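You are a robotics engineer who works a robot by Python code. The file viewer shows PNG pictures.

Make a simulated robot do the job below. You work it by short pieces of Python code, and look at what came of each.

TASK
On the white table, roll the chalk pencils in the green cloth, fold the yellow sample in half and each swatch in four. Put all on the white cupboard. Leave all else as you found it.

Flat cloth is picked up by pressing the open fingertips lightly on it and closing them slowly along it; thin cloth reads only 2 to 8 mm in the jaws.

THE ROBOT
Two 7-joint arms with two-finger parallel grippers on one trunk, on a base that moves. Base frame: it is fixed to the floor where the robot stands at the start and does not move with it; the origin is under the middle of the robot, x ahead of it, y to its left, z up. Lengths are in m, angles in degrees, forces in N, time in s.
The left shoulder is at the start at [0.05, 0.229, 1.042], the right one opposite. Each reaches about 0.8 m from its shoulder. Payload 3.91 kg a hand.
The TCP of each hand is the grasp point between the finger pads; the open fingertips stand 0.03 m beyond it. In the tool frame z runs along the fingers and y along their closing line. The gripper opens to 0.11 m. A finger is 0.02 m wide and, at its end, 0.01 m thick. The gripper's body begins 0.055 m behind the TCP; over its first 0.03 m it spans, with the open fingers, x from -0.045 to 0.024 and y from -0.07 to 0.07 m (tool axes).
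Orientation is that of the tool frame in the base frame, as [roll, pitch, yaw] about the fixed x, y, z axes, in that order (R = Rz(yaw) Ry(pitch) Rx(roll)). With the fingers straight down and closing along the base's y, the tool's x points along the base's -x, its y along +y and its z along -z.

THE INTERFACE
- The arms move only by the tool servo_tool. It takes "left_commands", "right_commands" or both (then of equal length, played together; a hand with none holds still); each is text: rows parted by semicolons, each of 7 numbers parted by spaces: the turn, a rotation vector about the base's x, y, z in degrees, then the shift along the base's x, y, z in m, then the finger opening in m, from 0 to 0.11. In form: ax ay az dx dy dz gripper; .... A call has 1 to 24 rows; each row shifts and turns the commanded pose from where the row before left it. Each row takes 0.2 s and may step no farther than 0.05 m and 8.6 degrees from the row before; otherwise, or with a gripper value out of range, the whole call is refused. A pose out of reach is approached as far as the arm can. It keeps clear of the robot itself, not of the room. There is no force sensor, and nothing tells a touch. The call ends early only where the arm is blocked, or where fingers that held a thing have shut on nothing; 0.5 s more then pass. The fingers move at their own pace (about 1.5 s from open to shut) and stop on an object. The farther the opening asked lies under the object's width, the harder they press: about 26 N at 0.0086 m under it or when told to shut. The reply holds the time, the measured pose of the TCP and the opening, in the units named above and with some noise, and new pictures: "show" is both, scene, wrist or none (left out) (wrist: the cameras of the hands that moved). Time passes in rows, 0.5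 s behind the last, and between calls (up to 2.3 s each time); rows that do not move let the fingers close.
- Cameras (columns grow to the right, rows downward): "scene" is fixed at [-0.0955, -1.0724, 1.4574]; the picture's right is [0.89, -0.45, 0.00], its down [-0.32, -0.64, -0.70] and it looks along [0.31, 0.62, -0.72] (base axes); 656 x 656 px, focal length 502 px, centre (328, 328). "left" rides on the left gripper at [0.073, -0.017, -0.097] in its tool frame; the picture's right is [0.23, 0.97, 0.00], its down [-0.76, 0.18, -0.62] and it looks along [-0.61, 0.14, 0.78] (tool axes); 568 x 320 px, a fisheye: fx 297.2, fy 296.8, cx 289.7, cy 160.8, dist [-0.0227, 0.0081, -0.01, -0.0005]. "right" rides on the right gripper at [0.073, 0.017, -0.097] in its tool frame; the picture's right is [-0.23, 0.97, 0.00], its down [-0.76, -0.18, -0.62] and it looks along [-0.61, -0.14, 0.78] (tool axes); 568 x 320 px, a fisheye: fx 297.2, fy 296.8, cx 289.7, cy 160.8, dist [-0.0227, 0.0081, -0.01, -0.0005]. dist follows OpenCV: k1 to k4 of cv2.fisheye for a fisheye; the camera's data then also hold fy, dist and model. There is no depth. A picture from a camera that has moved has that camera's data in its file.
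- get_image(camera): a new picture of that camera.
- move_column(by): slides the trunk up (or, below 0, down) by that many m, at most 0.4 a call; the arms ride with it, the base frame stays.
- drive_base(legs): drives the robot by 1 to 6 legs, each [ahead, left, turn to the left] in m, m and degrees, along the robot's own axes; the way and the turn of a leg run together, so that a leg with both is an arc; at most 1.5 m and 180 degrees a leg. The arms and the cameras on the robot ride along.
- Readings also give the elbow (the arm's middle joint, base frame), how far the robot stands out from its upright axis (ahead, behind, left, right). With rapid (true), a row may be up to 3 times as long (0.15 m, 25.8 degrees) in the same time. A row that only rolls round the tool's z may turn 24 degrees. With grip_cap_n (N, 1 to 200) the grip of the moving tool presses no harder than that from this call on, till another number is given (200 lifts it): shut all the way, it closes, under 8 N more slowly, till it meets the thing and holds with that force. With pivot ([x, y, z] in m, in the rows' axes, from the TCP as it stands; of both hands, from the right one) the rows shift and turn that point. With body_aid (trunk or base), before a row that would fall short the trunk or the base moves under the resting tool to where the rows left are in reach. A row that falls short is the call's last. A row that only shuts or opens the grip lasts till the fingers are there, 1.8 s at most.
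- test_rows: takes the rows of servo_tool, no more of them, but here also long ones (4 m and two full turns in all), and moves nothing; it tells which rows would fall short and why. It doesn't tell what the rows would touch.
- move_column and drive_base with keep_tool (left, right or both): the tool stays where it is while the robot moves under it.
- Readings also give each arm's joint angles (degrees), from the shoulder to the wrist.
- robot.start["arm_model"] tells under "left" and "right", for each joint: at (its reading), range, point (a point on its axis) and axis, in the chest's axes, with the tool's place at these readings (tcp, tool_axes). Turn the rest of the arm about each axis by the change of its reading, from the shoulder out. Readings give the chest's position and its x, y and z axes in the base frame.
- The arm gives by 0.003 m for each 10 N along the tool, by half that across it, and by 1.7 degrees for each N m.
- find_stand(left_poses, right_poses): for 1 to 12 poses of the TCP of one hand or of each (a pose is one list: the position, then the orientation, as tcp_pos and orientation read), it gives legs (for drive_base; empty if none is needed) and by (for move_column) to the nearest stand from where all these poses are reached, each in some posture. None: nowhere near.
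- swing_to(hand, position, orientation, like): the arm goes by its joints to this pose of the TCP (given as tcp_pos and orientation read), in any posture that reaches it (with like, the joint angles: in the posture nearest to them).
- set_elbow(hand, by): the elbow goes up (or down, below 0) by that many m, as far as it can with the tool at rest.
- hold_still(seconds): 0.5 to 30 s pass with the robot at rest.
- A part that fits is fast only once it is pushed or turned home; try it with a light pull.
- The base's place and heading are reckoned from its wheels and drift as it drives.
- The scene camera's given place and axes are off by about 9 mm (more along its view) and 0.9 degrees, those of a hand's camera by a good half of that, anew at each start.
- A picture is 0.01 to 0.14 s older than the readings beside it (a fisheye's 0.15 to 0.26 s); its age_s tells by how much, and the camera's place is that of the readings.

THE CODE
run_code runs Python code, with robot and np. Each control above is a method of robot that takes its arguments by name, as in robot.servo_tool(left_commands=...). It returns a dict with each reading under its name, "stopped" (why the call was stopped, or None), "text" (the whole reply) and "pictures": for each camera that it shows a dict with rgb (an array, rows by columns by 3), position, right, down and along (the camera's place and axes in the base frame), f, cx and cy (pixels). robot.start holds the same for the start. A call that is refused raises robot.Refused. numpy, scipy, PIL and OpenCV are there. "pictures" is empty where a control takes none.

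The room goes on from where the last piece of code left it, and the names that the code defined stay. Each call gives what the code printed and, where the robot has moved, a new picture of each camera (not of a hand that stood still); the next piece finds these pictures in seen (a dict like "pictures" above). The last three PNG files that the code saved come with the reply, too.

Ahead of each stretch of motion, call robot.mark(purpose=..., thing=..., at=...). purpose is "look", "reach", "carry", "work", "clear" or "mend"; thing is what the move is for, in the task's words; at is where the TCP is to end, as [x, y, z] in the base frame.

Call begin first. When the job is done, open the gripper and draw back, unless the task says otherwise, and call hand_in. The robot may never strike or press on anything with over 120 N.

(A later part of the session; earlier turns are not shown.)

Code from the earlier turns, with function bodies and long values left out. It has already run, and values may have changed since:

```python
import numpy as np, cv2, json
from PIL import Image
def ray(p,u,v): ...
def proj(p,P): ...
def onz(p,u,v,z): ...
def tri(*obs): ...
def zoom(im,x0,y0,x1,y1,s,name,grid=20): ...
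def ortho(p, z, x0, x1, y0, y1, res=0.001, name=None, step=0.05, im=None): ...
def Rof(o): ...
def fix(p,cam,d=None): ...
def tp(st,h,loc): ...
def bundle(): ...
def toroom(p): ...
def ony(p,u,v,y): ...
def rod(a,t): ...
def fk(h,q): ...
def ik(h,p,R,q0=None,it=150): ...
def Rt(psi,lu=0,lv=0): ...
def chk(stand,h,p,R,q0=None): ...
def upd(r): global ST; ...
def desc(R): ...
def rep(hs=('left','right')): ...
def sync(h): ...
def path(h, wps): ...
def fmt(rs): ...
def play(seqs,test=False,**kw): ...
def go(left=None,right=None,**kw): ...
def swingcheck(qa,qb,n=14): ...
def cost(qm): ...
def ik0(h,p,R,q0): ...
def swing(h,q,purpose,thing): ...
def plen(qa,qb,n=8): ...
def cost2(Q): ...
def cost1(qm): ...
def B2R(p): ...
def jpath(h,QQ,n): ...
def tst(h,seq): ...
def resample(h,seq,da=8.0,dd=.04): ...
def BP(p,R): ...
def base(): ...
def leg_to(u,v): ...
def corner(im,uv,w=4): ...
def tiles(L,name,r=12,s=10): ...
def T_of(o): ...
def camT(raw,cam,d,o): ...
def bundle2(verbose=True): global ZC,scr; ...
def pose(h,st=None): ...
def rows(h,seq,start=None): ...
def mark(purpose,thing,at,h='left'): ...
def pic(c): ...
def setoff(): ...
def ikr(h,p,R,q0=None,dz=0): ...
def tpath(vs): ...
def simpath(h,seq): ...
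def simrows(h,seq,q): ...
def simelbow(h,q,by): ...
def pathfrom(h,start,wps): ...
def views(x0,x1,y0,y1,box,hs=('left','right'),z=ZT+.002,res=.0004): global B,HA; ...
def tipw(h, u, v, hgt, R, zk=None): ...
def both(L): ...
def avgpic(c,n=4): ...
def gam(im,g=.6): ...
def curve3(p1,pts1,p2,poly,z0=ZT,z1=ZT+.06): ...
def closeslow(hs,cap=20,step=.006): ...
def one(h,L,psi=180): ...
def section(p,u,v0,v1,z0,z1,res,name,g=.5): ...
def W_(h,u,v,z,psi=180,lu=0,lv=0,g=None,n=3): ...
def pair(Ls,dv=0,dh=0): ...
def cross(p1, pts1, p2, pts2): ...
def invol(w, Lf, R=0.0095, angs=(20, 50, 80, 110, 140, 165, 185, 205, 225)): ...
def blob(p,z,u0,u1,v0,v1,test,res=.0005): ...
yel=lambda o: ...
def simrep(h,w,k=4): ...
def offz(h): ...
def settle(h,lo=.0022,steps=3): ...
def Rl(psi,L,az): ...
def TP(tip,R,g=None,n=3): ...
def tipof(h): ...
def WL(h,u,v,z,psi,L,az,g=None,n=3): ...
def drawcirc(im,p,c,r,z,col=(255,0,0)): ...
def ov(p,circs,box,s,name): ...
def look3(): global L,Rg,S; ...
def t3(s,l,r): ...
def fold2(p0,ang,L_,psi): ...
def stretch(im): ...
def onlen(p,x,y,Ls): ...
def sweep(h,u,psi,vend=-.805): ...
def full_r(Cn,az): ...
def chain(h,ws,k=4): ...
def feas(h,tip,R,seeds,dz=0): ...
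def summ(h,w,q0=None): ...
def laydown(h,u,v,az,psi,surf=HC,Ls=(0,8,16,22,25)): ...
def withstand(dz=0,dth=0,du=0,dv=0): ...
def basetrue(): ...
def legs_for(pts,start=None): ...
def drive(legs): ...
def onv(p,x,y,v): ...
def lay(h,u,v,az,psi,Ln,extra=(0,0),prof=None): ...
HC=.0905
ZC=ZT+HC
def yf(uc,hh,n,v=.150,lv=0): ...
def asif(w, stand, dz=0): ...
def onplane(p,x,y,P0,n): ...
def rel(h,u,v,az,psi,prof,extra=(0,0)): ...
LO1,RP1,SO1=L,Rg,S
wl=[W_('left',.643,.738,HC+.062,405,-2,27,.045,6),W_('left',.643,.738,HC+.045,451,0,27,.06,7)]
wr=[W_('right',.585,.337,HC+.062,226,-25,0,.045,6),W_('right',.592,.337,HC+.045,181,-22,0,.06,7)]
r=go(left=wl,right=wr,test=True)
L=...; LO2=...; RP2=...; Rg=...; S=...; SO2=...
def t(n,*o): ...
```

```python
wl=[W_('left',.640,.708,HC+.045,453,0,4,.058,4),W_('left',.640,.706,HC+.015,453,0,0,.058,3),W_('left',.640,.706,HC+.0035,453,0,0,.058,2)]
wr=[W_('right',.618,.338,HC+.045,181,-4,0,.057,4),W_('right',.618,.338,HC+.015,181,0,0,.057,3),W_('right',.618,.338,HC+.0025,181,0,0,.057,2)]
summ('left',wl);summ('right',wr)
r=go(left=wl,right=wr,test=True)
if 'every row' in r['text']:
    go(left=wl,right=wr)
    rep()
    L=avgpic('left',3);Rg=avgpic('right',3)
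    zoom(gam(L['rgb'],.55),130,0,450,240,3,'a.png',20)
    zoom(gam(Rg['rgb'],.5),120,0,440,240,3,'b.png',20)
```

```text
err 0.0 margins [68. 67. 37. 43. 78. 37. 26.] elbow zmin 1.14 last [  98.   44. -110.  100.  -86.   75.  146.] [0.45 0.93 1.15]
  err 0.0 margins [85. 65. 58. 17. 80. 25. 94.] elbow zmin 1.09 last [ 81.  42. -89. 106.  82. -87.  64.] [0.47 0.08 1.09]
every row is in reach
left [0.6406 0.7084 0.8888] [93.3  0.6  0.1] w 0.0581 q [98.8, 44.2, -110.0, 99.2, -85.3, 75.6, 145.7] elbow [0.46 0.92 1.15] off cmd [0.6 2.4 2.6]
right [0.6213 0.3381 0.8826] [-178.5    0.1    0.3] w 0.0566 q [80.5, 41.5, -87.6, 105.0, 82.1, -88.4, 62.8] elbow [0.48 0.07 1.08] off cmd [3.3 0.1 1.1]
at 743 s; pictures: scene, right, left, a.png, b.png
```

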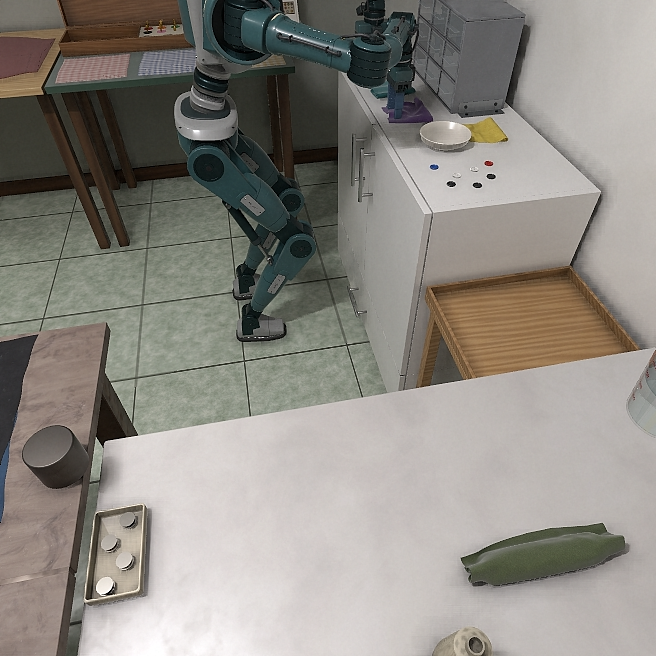

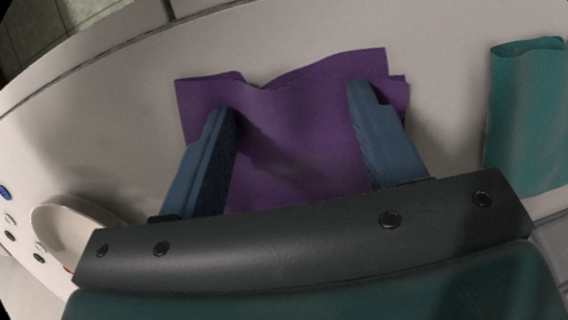

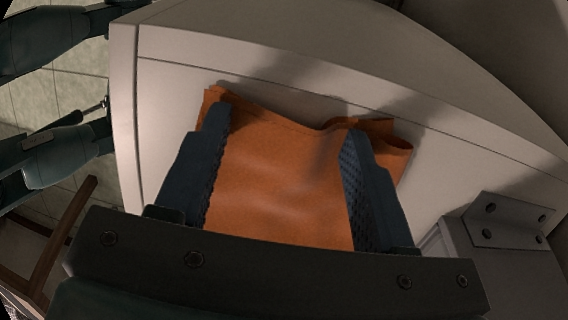

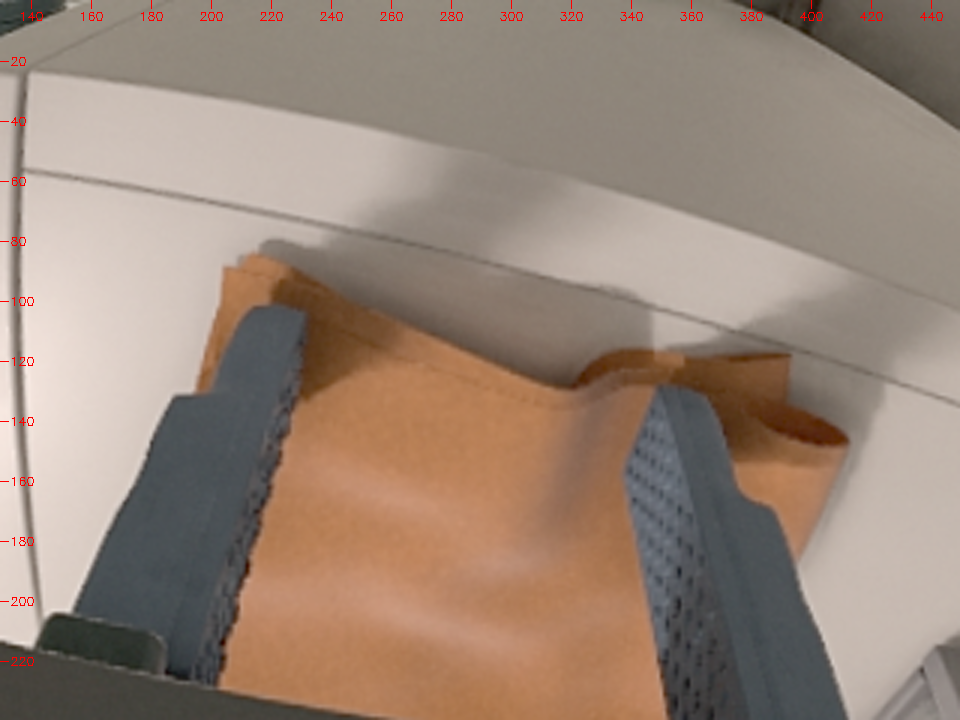

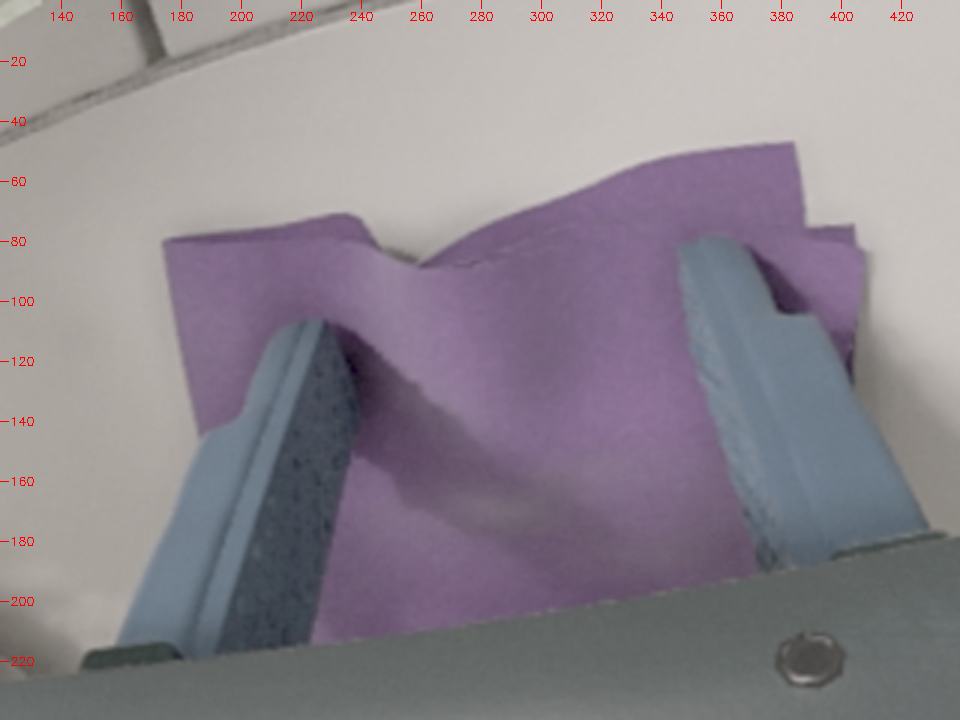

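```python
wl=[W_('left',.640,.706,HC-.0002,453,0,0,.058,2),W_('left',.641,.707,HC-.0002,453,0,0,.078,5)]
wr=[W_('right',.618,.338,HC+.0015,181,0,0,.057,2),W_('right',.617,.336,HC+.0015,181,0,0,.077,5)]
go(left=wl,right=wr)
rep()
L=avgpic('left',3);Rg=avgpic('right',3)
zoom(gam(L['rgb'],.55),130,0,450,240,3,'a.png',20)
zoom(gam(Rg['rgb'],.5),120,0,440,240,3,'b.png',20)
```

```text
left [0.6409 0.7098 0.8864] [93.2  0.3  0.1] w 0.0783 q [98.5, 44.4, -110.1, 99.2, -85.8, 75.1, 145.6] elbow [0.46 0.92 1.15] off cmd [-0.1  2.8  3.9]
right [0.62   0.3364 0.8824] [-178.5   -0.3   -0.1] w 0.0768 q [80.3, 42.2, -87.5, 105.7, 81.8, -87.9, 62.8] elbow [0.48 0.06 1.08] off cmd [3.  0.4 1.9]
at 744 s; pictures: scene, right, left, a.png, b.png
```

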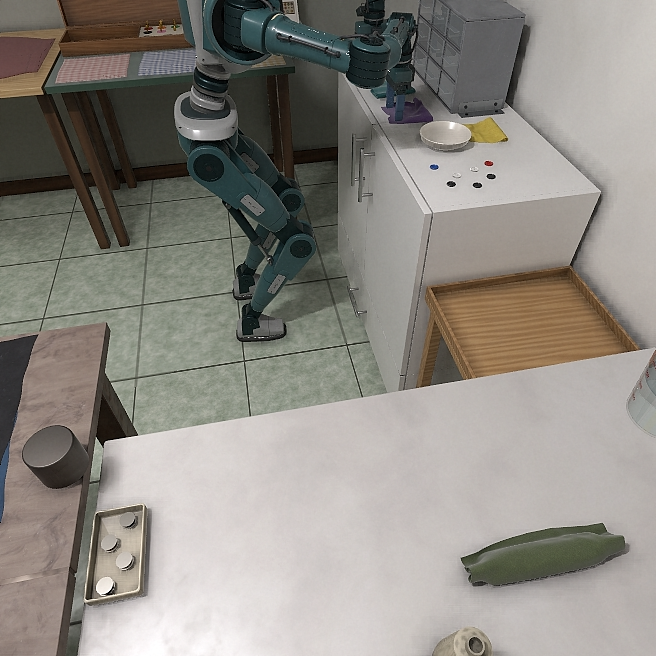

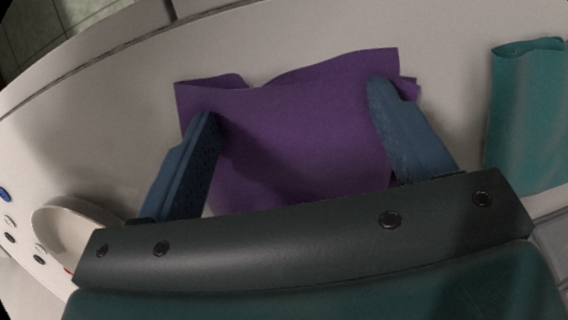

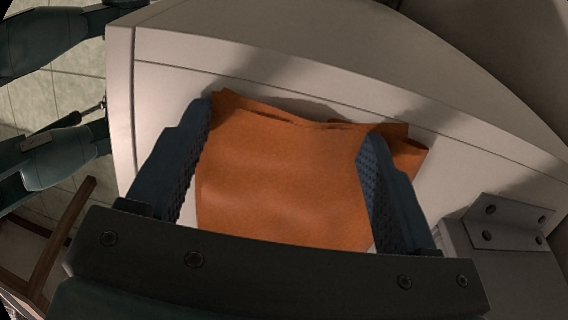

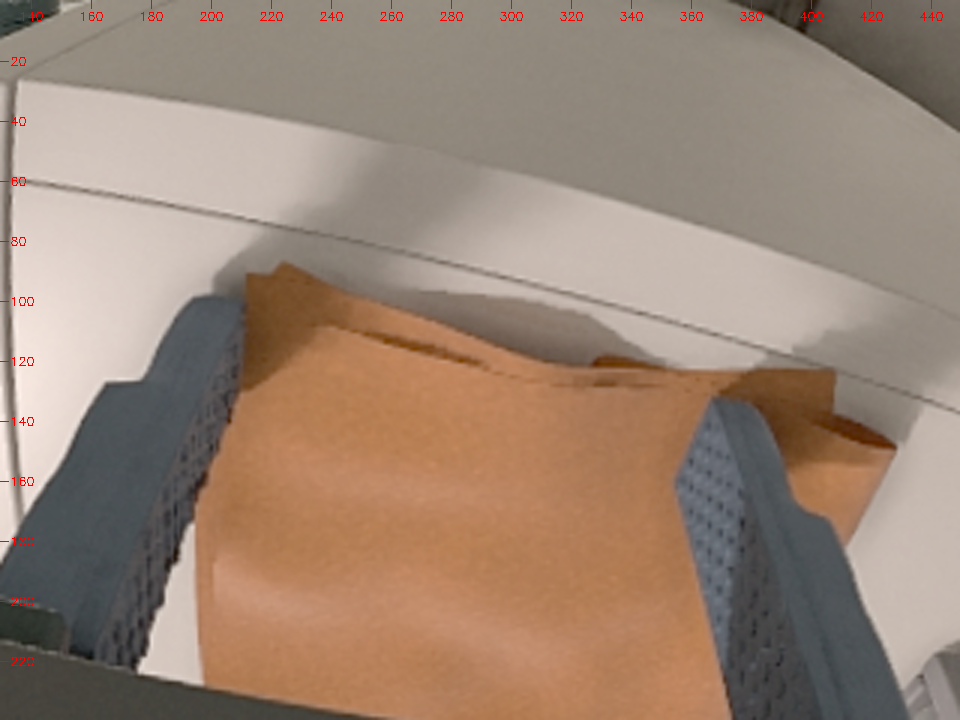

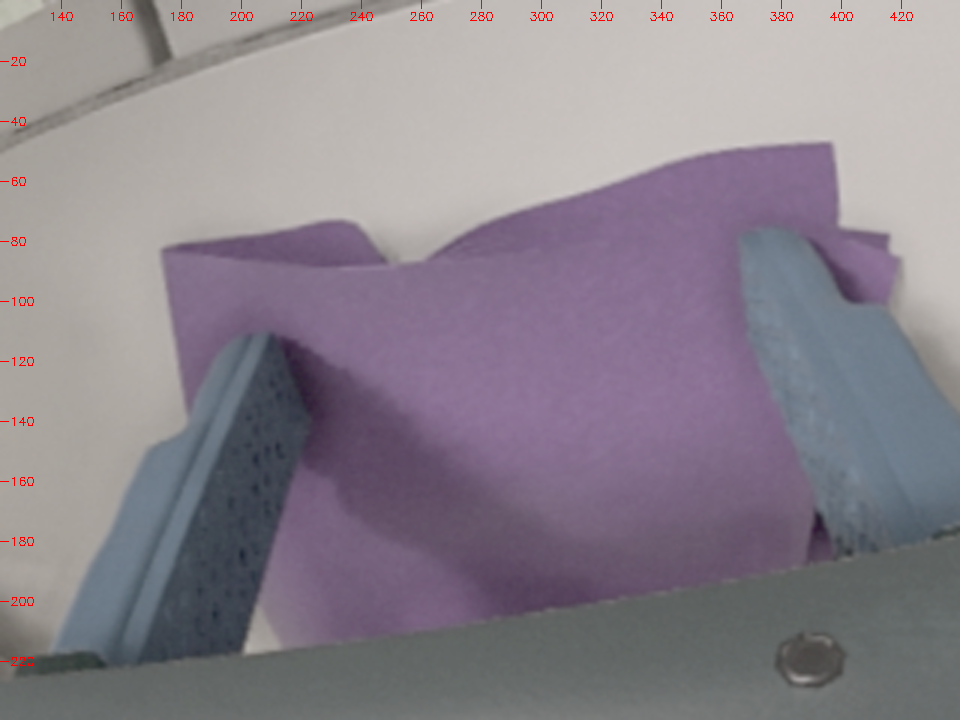

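```python
wl=[W_('left',.641,.708,HC+.015,453,0,1,.078,2),W_('left',.641,.728,HC+.05,452,0,16,.078,4)]
wr=[W_('right',.617,.336,HC+.016,181,-1,0,.077,2),W_('right',.597,.336,HC+.05,181,-16,0,.077,4)]
mark('clear','orange swatch and purple swatch',[.641,.735,.93],'left')
go(left=wl,right=wr)
rep()
L=avgpic('left',6);Rg=avgpic('right',6);S=avgpic('scene',4)
LO3,RP3,SO3=L,Rg,S
zoom(gam(L['rgb'],.55),150,0,450,220,4,'a.png',20)
zoom(gam(Rg['rgb'],.5),130,0,430,220,4,'b.png',20)
zoom(gam(S['rgb'],.7),350,50,450,135,11,'c.png',10)
```

```text
left [0.6413 0.7389 0.9342] [92.   0.8 16.3] w 0.0783 q [98.5, 56.0, -102.8, 98.0, -72.7, 73.9, 129.8] elbow [0.41 0.96 1.15] off cmd [0.3 2.6 2.6]
right [0.5919 0.3354 0.929 ] [-178.6  -16.3    0.2] w 0.0771 q [84.6, 48.6, -86.9, 124.8, 70.7, -87.7, 75.5] elbow [0.46 0.04 1.1 ] off cmd [ 3.2 -0.6  1.2]
at 746 s; pictures: scene, right, left, a.png, b.png, c.png
```

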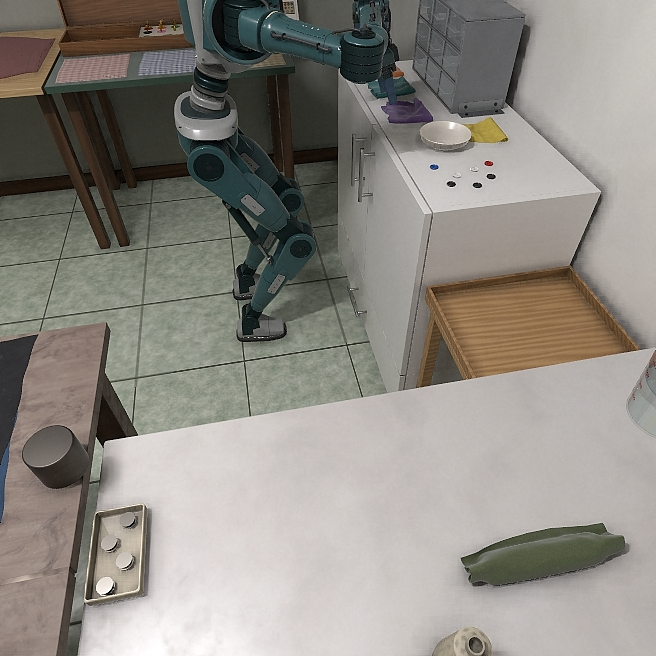

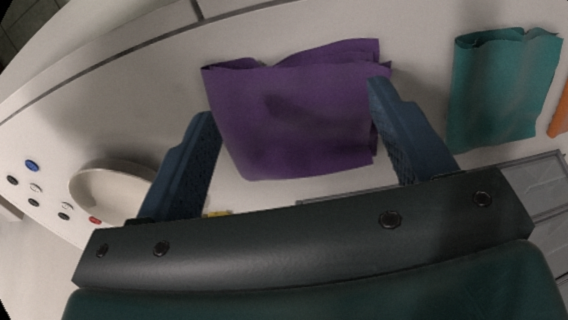

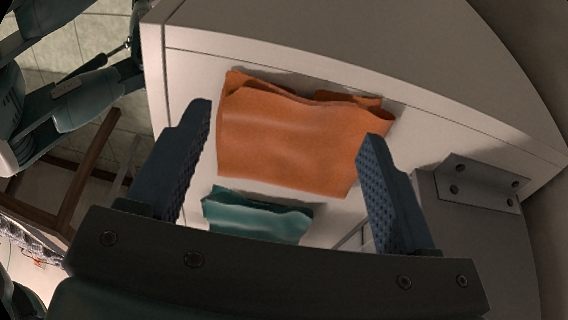

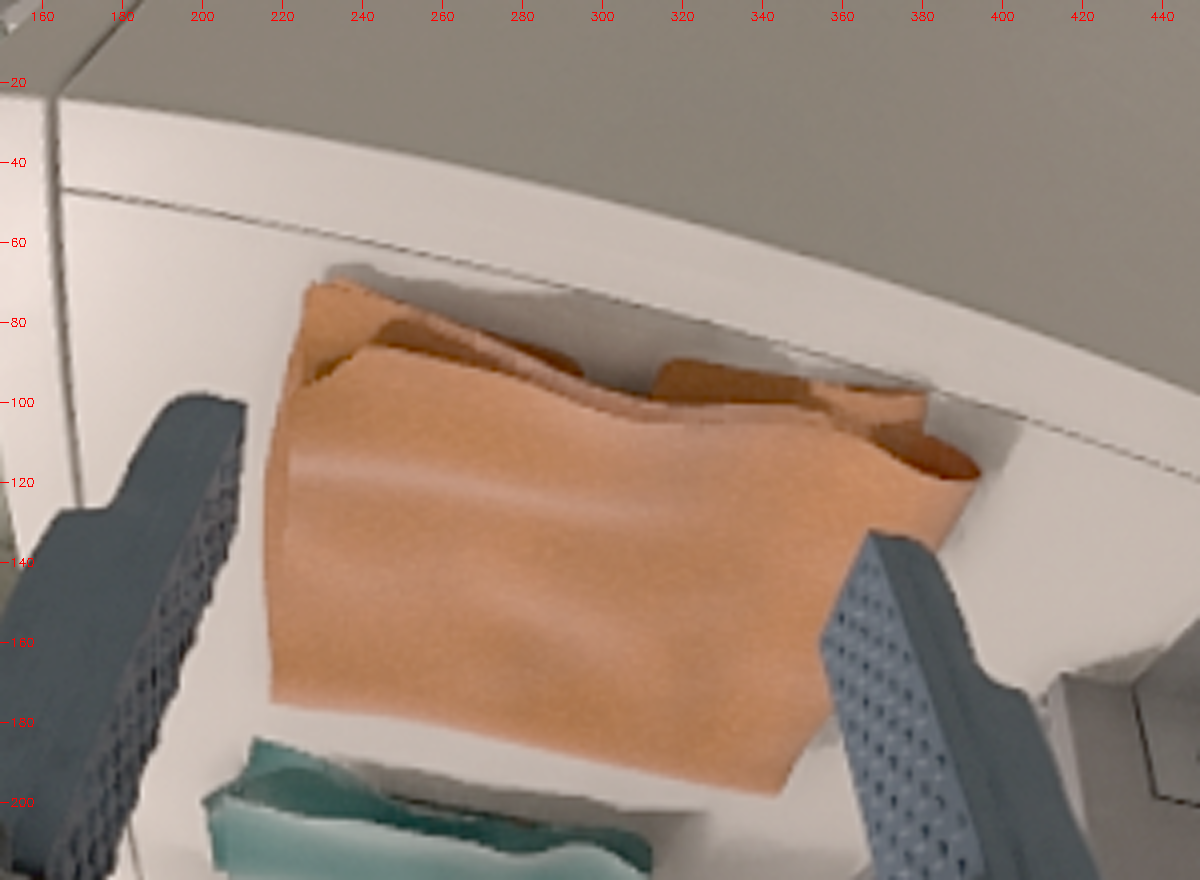

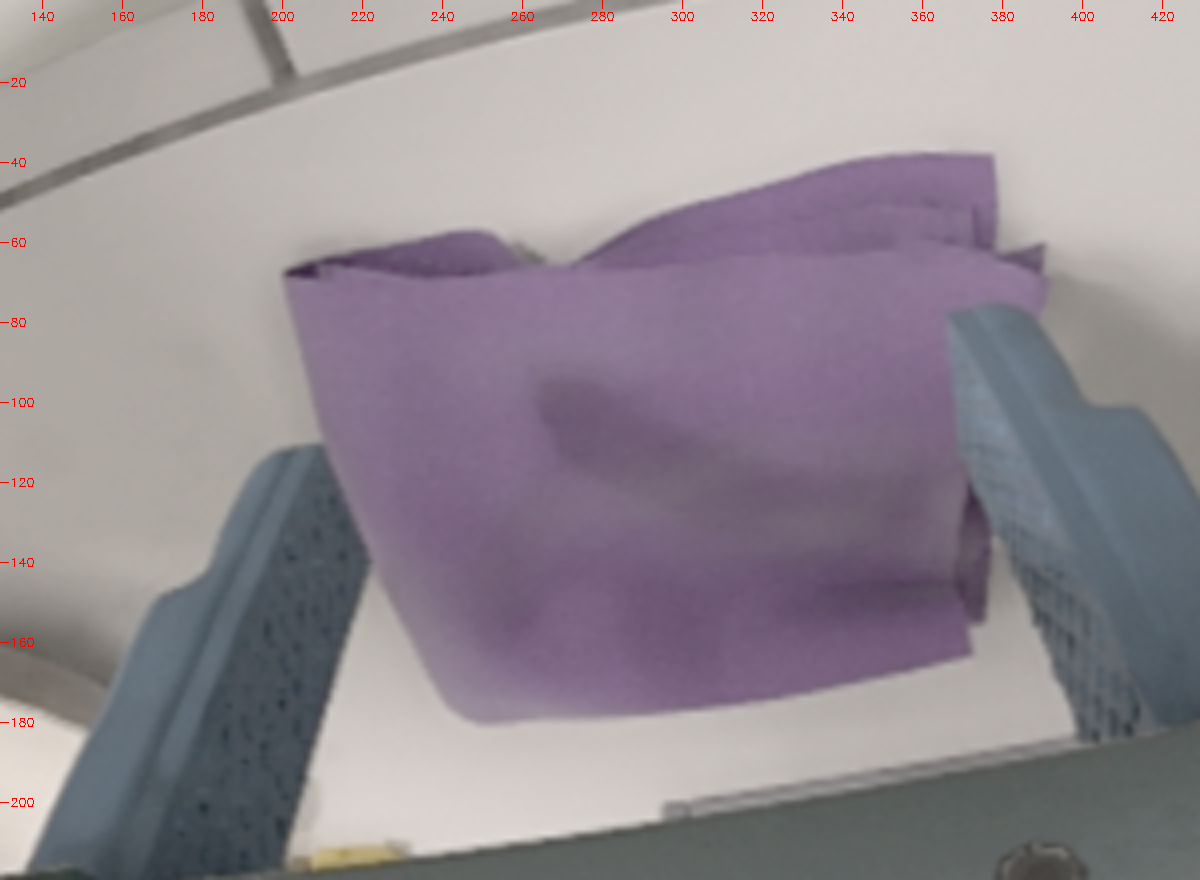

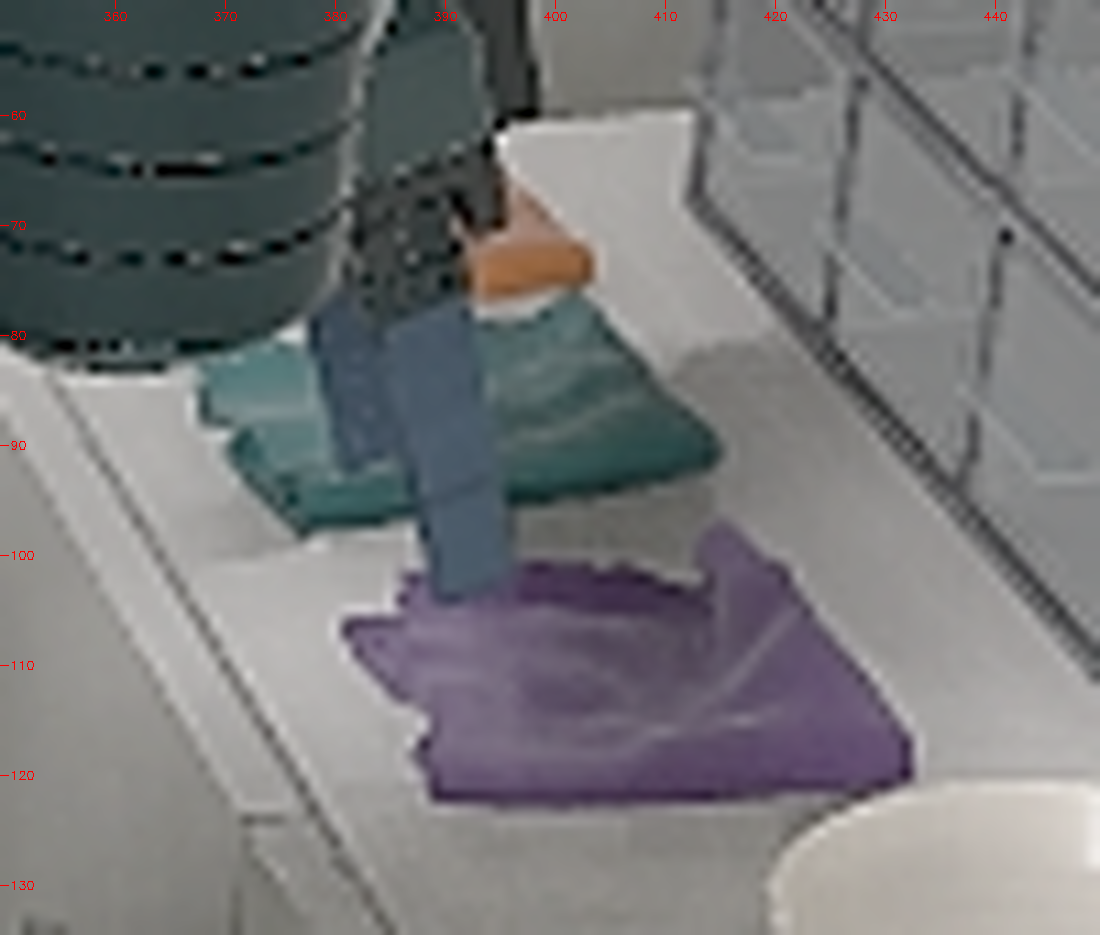

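```python
t('pu top tube',(RP3,372,163),(RP1,209,127))
t('pu low tube',(RP3,376,154),(RP1,203,120))
t('pu top tube L',(RP3,372,163),(LO1,497,81))
t('pu far fold corner',(RP3,246,178),(RP1,167,10))
zoom(gam(LO3['rgb'],.5),205,55,285,125,13,'a.png',5)
ortho(LO3,ZC+.01,.56,.74,.58,.75,.0002,'b.png',.01,im=gam(LO3['rgb'],.55))
ortho(RP3,ZC+.008,.57,.76,.25,.43,.0002,'c.png',.01,im=gam(RP3['rgb'],.5))
```

```text
pu top tube [0.6888 0.3825 0.0304] [0.001 0.001]
pu low tube [0.7235 0.3943 0.0034] [0.0023 0.0023]
pu top tube L [0.691  0.3852 0.0239] [0.0055 0.0055]
pu far fold corner [0.6984 0.2796 0.0208] [0.0008 0.0008]
at 746 s; pictures: a.png, b.png, c.png
```

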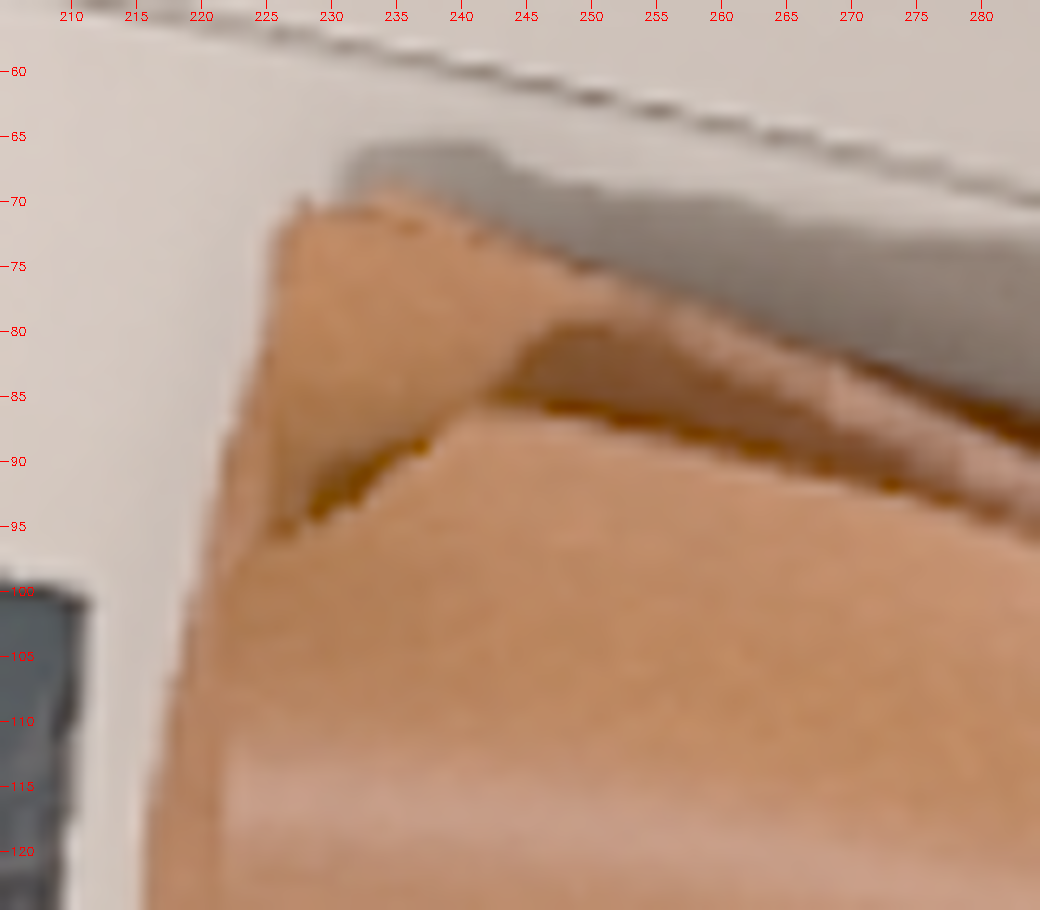

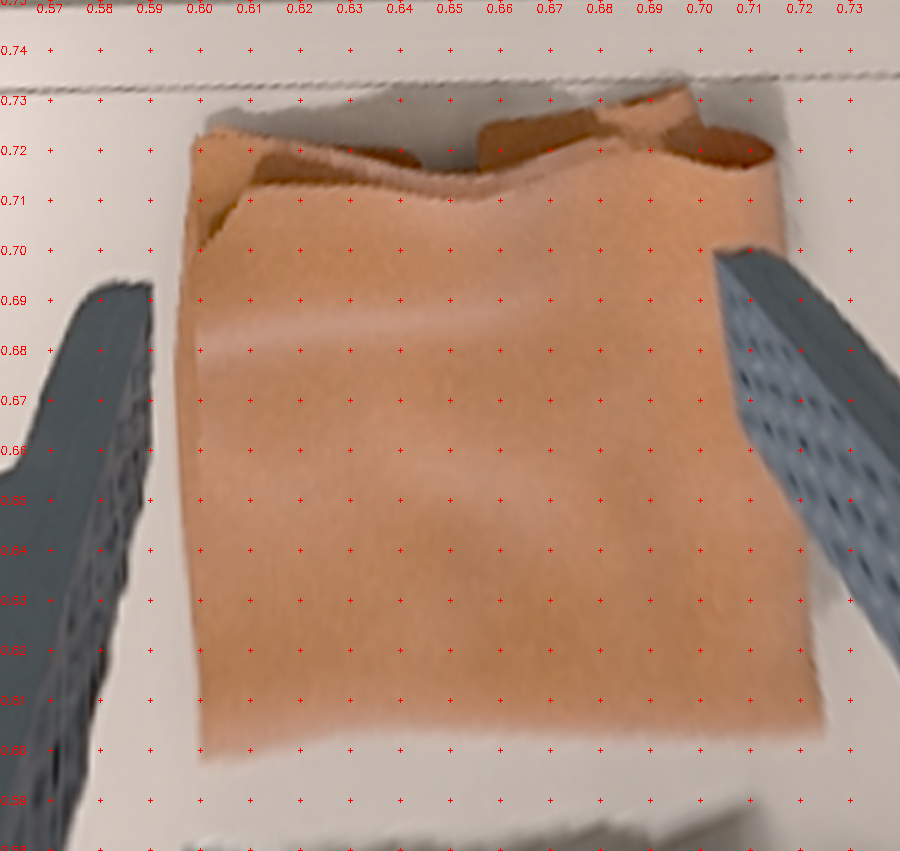

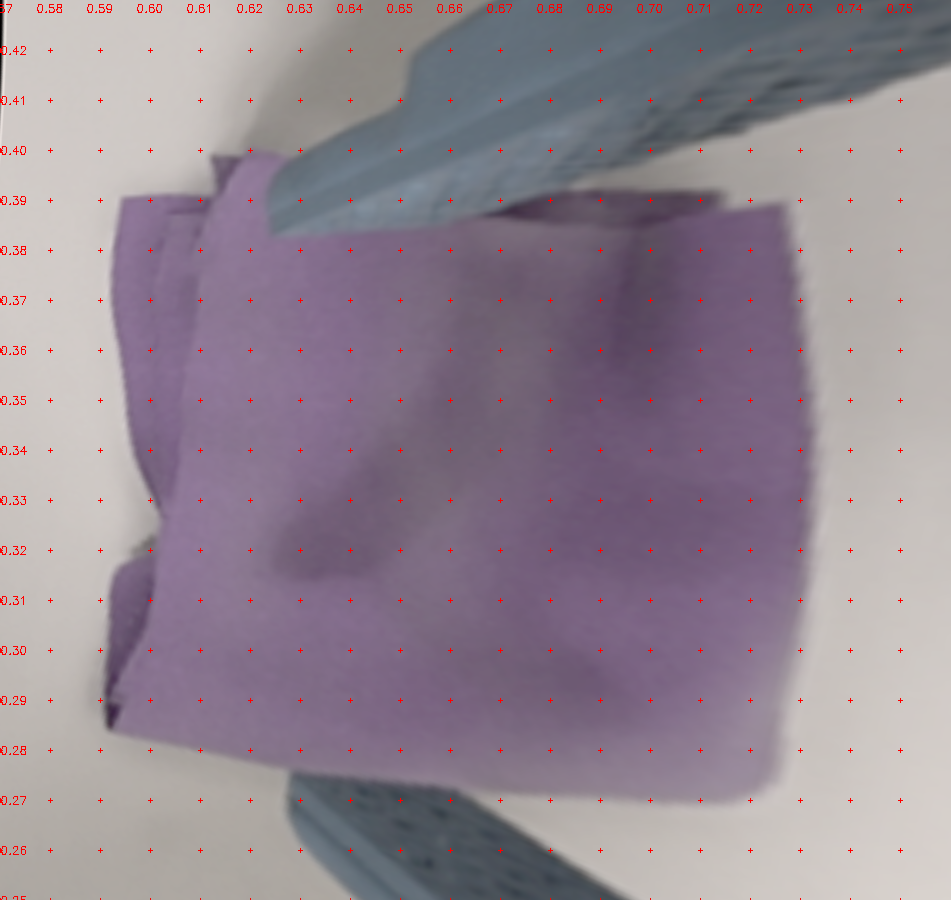

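```python
wr=[W_('right',.645,.3525,HC+.03,181,-16,0,.04,4),W_('right',.664,.3525,HC+.014,181,-16,0,.036,2),W_('right',.712,.3525,HC+.011,181,-16,0,.036,6),W_('right',.716,.3525,HC+.005,181,-16,0,.036,2),W_('right',.716,.3525,HC+.005,181,-16,0,.036,1),W_('right',.708,.3525,HC+.03,181,-16,0,.04,3),W_('right',.64,.335,HC+.065,181,-16,0,.06,6)]
wl=[W_('left',.62,.73,HC+.10,400,0,10,.07,7),W_('left',.59,.715,.225,268,0,0,.06,17)]
summ('left',wl);summ('right',wr)
r=go(left=wl,right=wr,test=True)
if 'every row' in r['text']:
    mark('work','purple swatch',[.708,.3525,.885],'right')
    go(left=wl,right=wr)
    rep()
    L=avgpic('left',4);Rg=avgpic('right',6);S=avgpic('scene',4)
    LO4,RP4,SO4=L,Rg,S
    zoom(gam(Rg['rgb'],.5),130,0,430,220,4,'b.png',20)
    zoom(gam(S['rgb'],.7),350,50,450,135,11,'c.png',10)
```

```text
err 0.0 margins [66. 75. 44. 33. 85. 19. 48.] elbow zmin 1.15 last [103.  52. -91. 111. -79.  96. -34.] [0.42 0.96 1.17]
  err 0.0 margins [84. 59. 58. 20. 91. 28. 96.] elbow zmin 1.09 last [ 86.  46. -86. 116.  73. -87.  70.] [0.46 0.06 1.11]
every row is in reach
left [0.5911 0.7168 1.0198] [-92.1  -0.5  -0.4] w 0.0604 q [104.5, 52.5, -91.5, 110.6, -78.9, 96.2, -34.2] elbow [0.42 0.95 1.17] off cmd [1.1 1.8 2.6]
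right [0.6351 0.3347 0.9432] [-178.7  -16.1   -0.1] w 0.06 q [87.0, 45.8, -86.0, 115.3, 73.8, -87.0, 68.8] elbow [0.47 0.05 1.11] off cmd [ 3.3 -0.3  0.4]
at 751 s; pictures: scene, right, left, b.png, c.png
```

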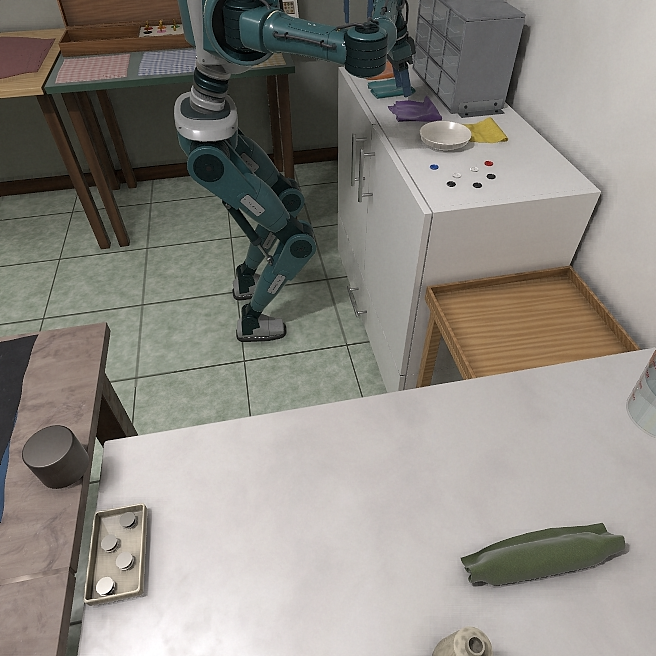

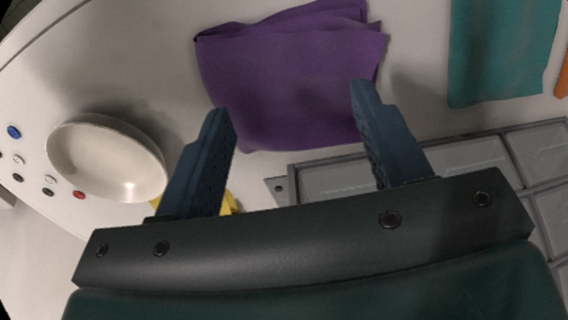

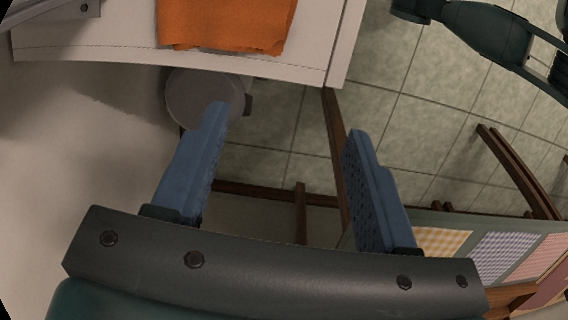

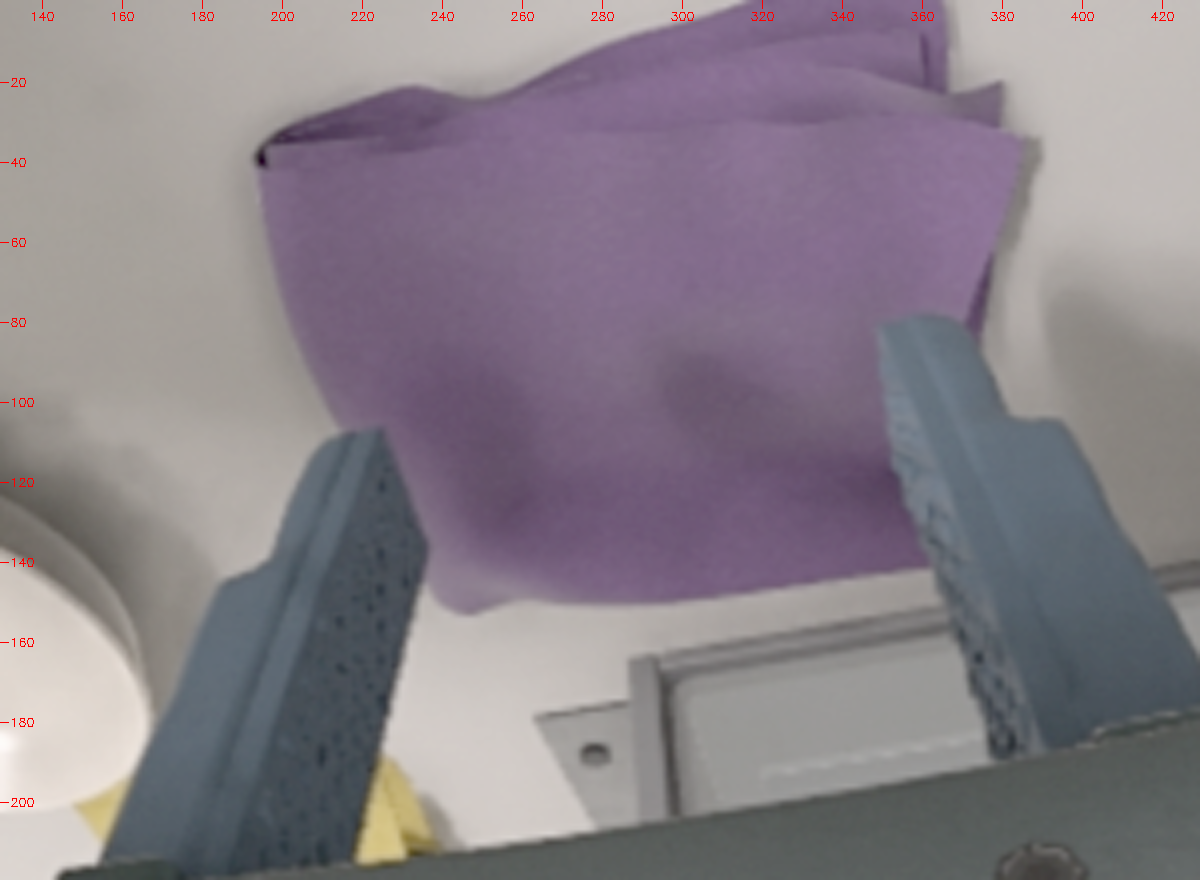

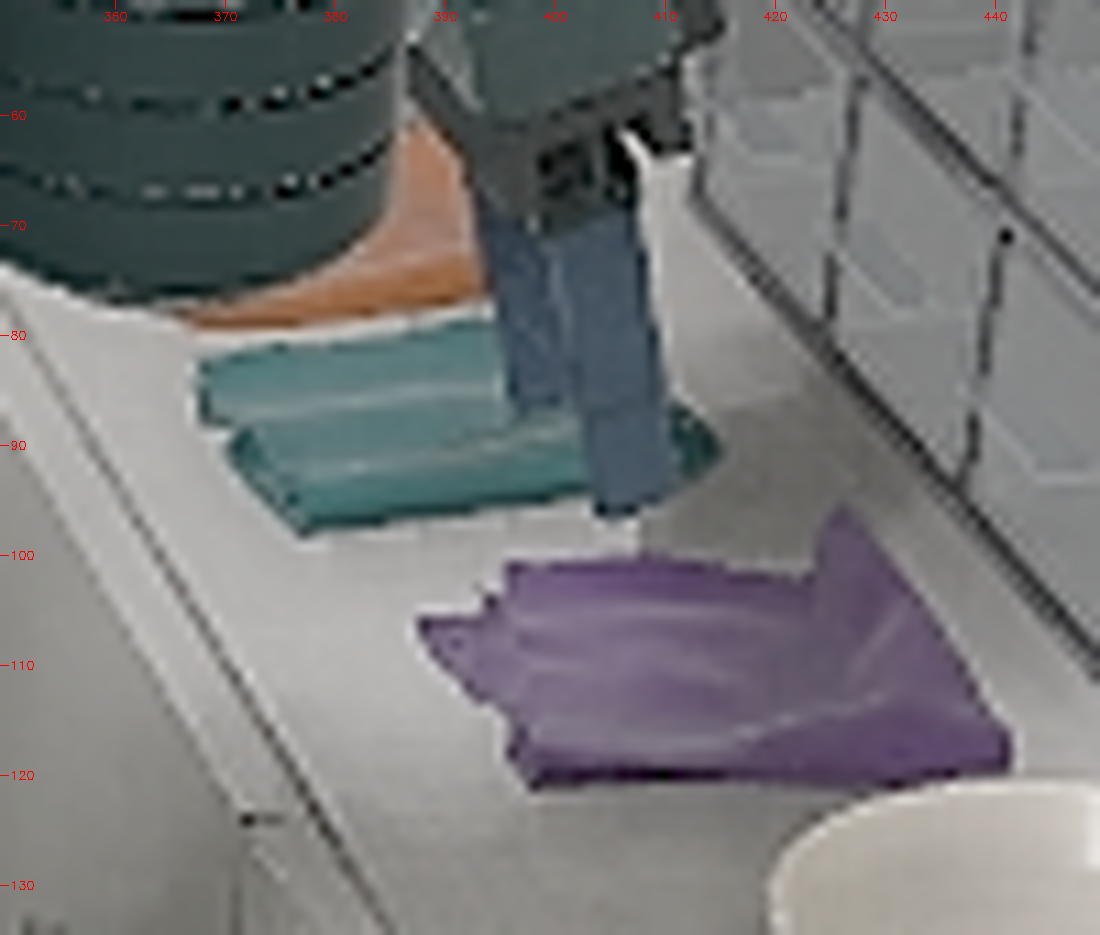

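```python
wr=[W_('right',.655,.37,HC+.062,137,-9,10,.07,6),W_('right',.675,.405,HC+.05,93,-3,24,.08,7)]
summ('right',wr+[W_('right',.695,.37,HC+.045,91,0,0,.08,4),W_('right',.695,.37,HC,91,1,0,.08,4)])
r=go(right=wr,test=True)
if 'every row' in r['text']:
    mark('mend','purple swatch',[.695,.37,.885],'right')
    go(right=wr)
    rep(('right',))
    Rg=avgpic('right',8);S=avgpic('scene',4)
    RP5,SO5=Rg,S
    zoom(gam(Rg['rgb'],.5),150,20,410,220,4,'b.png',20)
    ortho(RP4,ZC+.008,.58,.79,.25,.43,.0002,'c.png',.01,im=gam(RP4['rgb'],.5))
```

```text
err 0.0 margins [83. 35. 59. 29. 83.  4. 19.] elbow zmin 1.06 last [ 77.  28. -80.  83.  79. -93. 143.] [0.51 0.14 1.06]
every row is in reach
right [0.6768 0.4176 0.9257] [93.3 -3.1 24.1] w 0.0787 q [90.7, 11.7, -96.5, 79.0, 80.0, -105.1, 153.8] elbow [0.54 0.21 1.13] off cmd [ 3.3  0.4 -0.6]
at 754 s; pictures: scene, right, b.png, c.png
```

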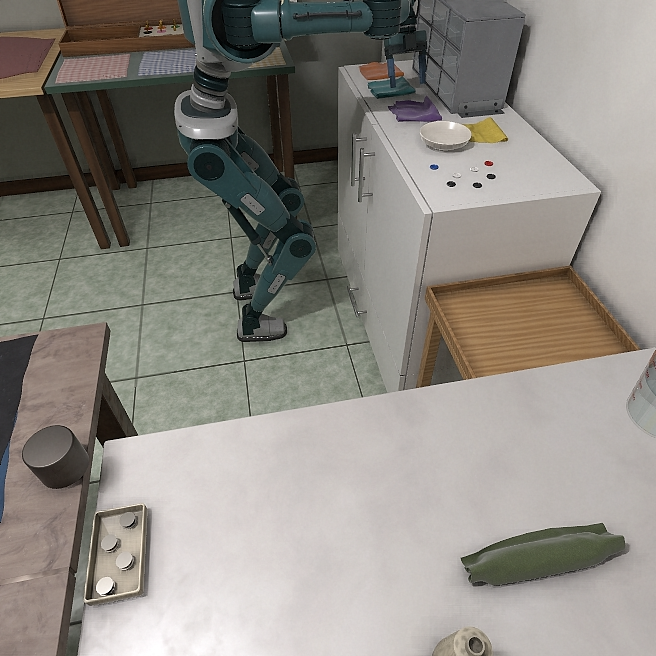

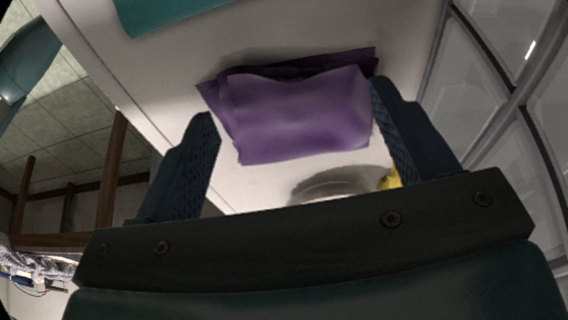

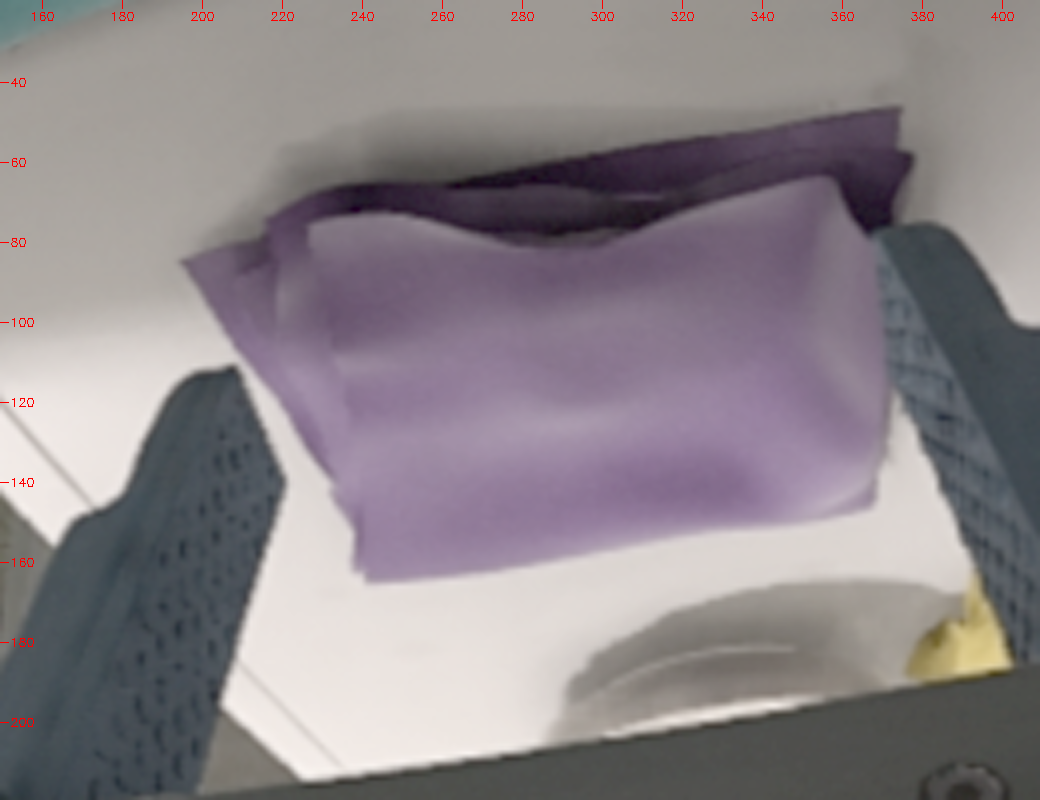

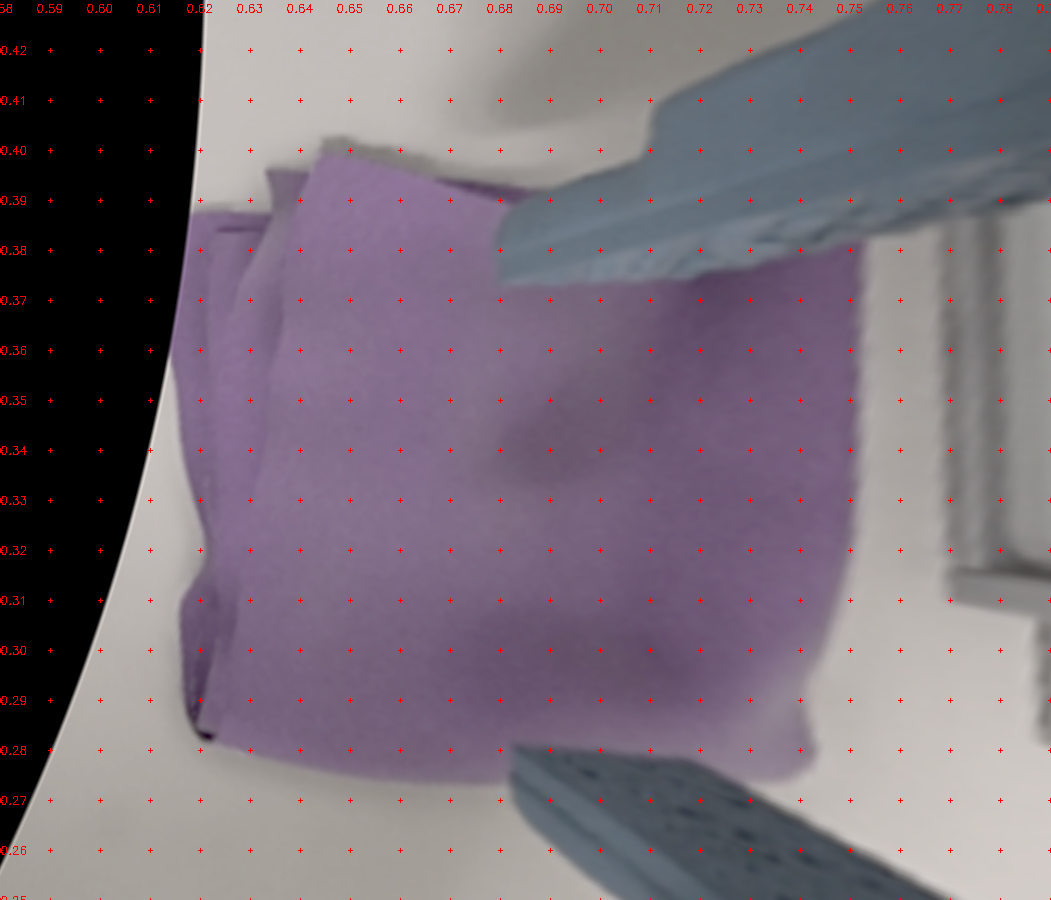

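```python
def vsec(p,v,u0,u1,z0,z1,res,name,im=None,step=.01):
    xs=np.arange(u0,u1,res);zs=np.arange(z1,z0,-res);X,Z=np.meshgrid(xs,zs)
    uv=proj(p,np.stack([X.ravel(),np.full(X.size,v),Z.ravel()],-1)).astype(np.float32).reshape(*X.shape,2)
    o=cv2.remap(np.ascontiguousarray(p['rgb'] if im is None else im),uv[...,0],uv[...,1],cv2.INTER_CUBIC)
    for x in np.arange(np.ceil(u0/step)*step,u1,step):
        a=int((x-u0)/res);cv2.putText(o,'%.2f'%x,(a-14,12),0,.38,(255,0,0),1)
        for z in np.arange(0,z1-ZC,step): cv2.drawMarker(o,(a,int((z1-ZC-z)/res)),(255,0,0),0,5,1)
    Image.fromarray(o).save(name)
vsec(RP5,.389,.60,.78,ZC-.015,ZC+.055,.00016,'a.png',gam(RP5['rgb'],.38))
zoom(gam(SO5['rgb'],.6),380,85,450,130,15,'b.png',5)
t('low tube',(RP5,375,46),(SO5,430,102))
print(onz(RP5,375,46,ZC+.002),onz(RP5,195,84,ZC+.001))
for x,y in[(447,4),(430,60),(418,105)]: print(onz(RP5,x,y,ZC))
```

```text
low tube [ 0.7515  0.3798 -0.01  ] [0.0111 0.0111]
[0.7352 0.3976 0.8525] [0.6179 0.3927 0.8515]
[0.7813 0.4268 0.8505]
[0.7796 0.3772 0.8505]
[0.7817 0.3223 0.8505]
at 754 s; pictures: a.png, b.png
```

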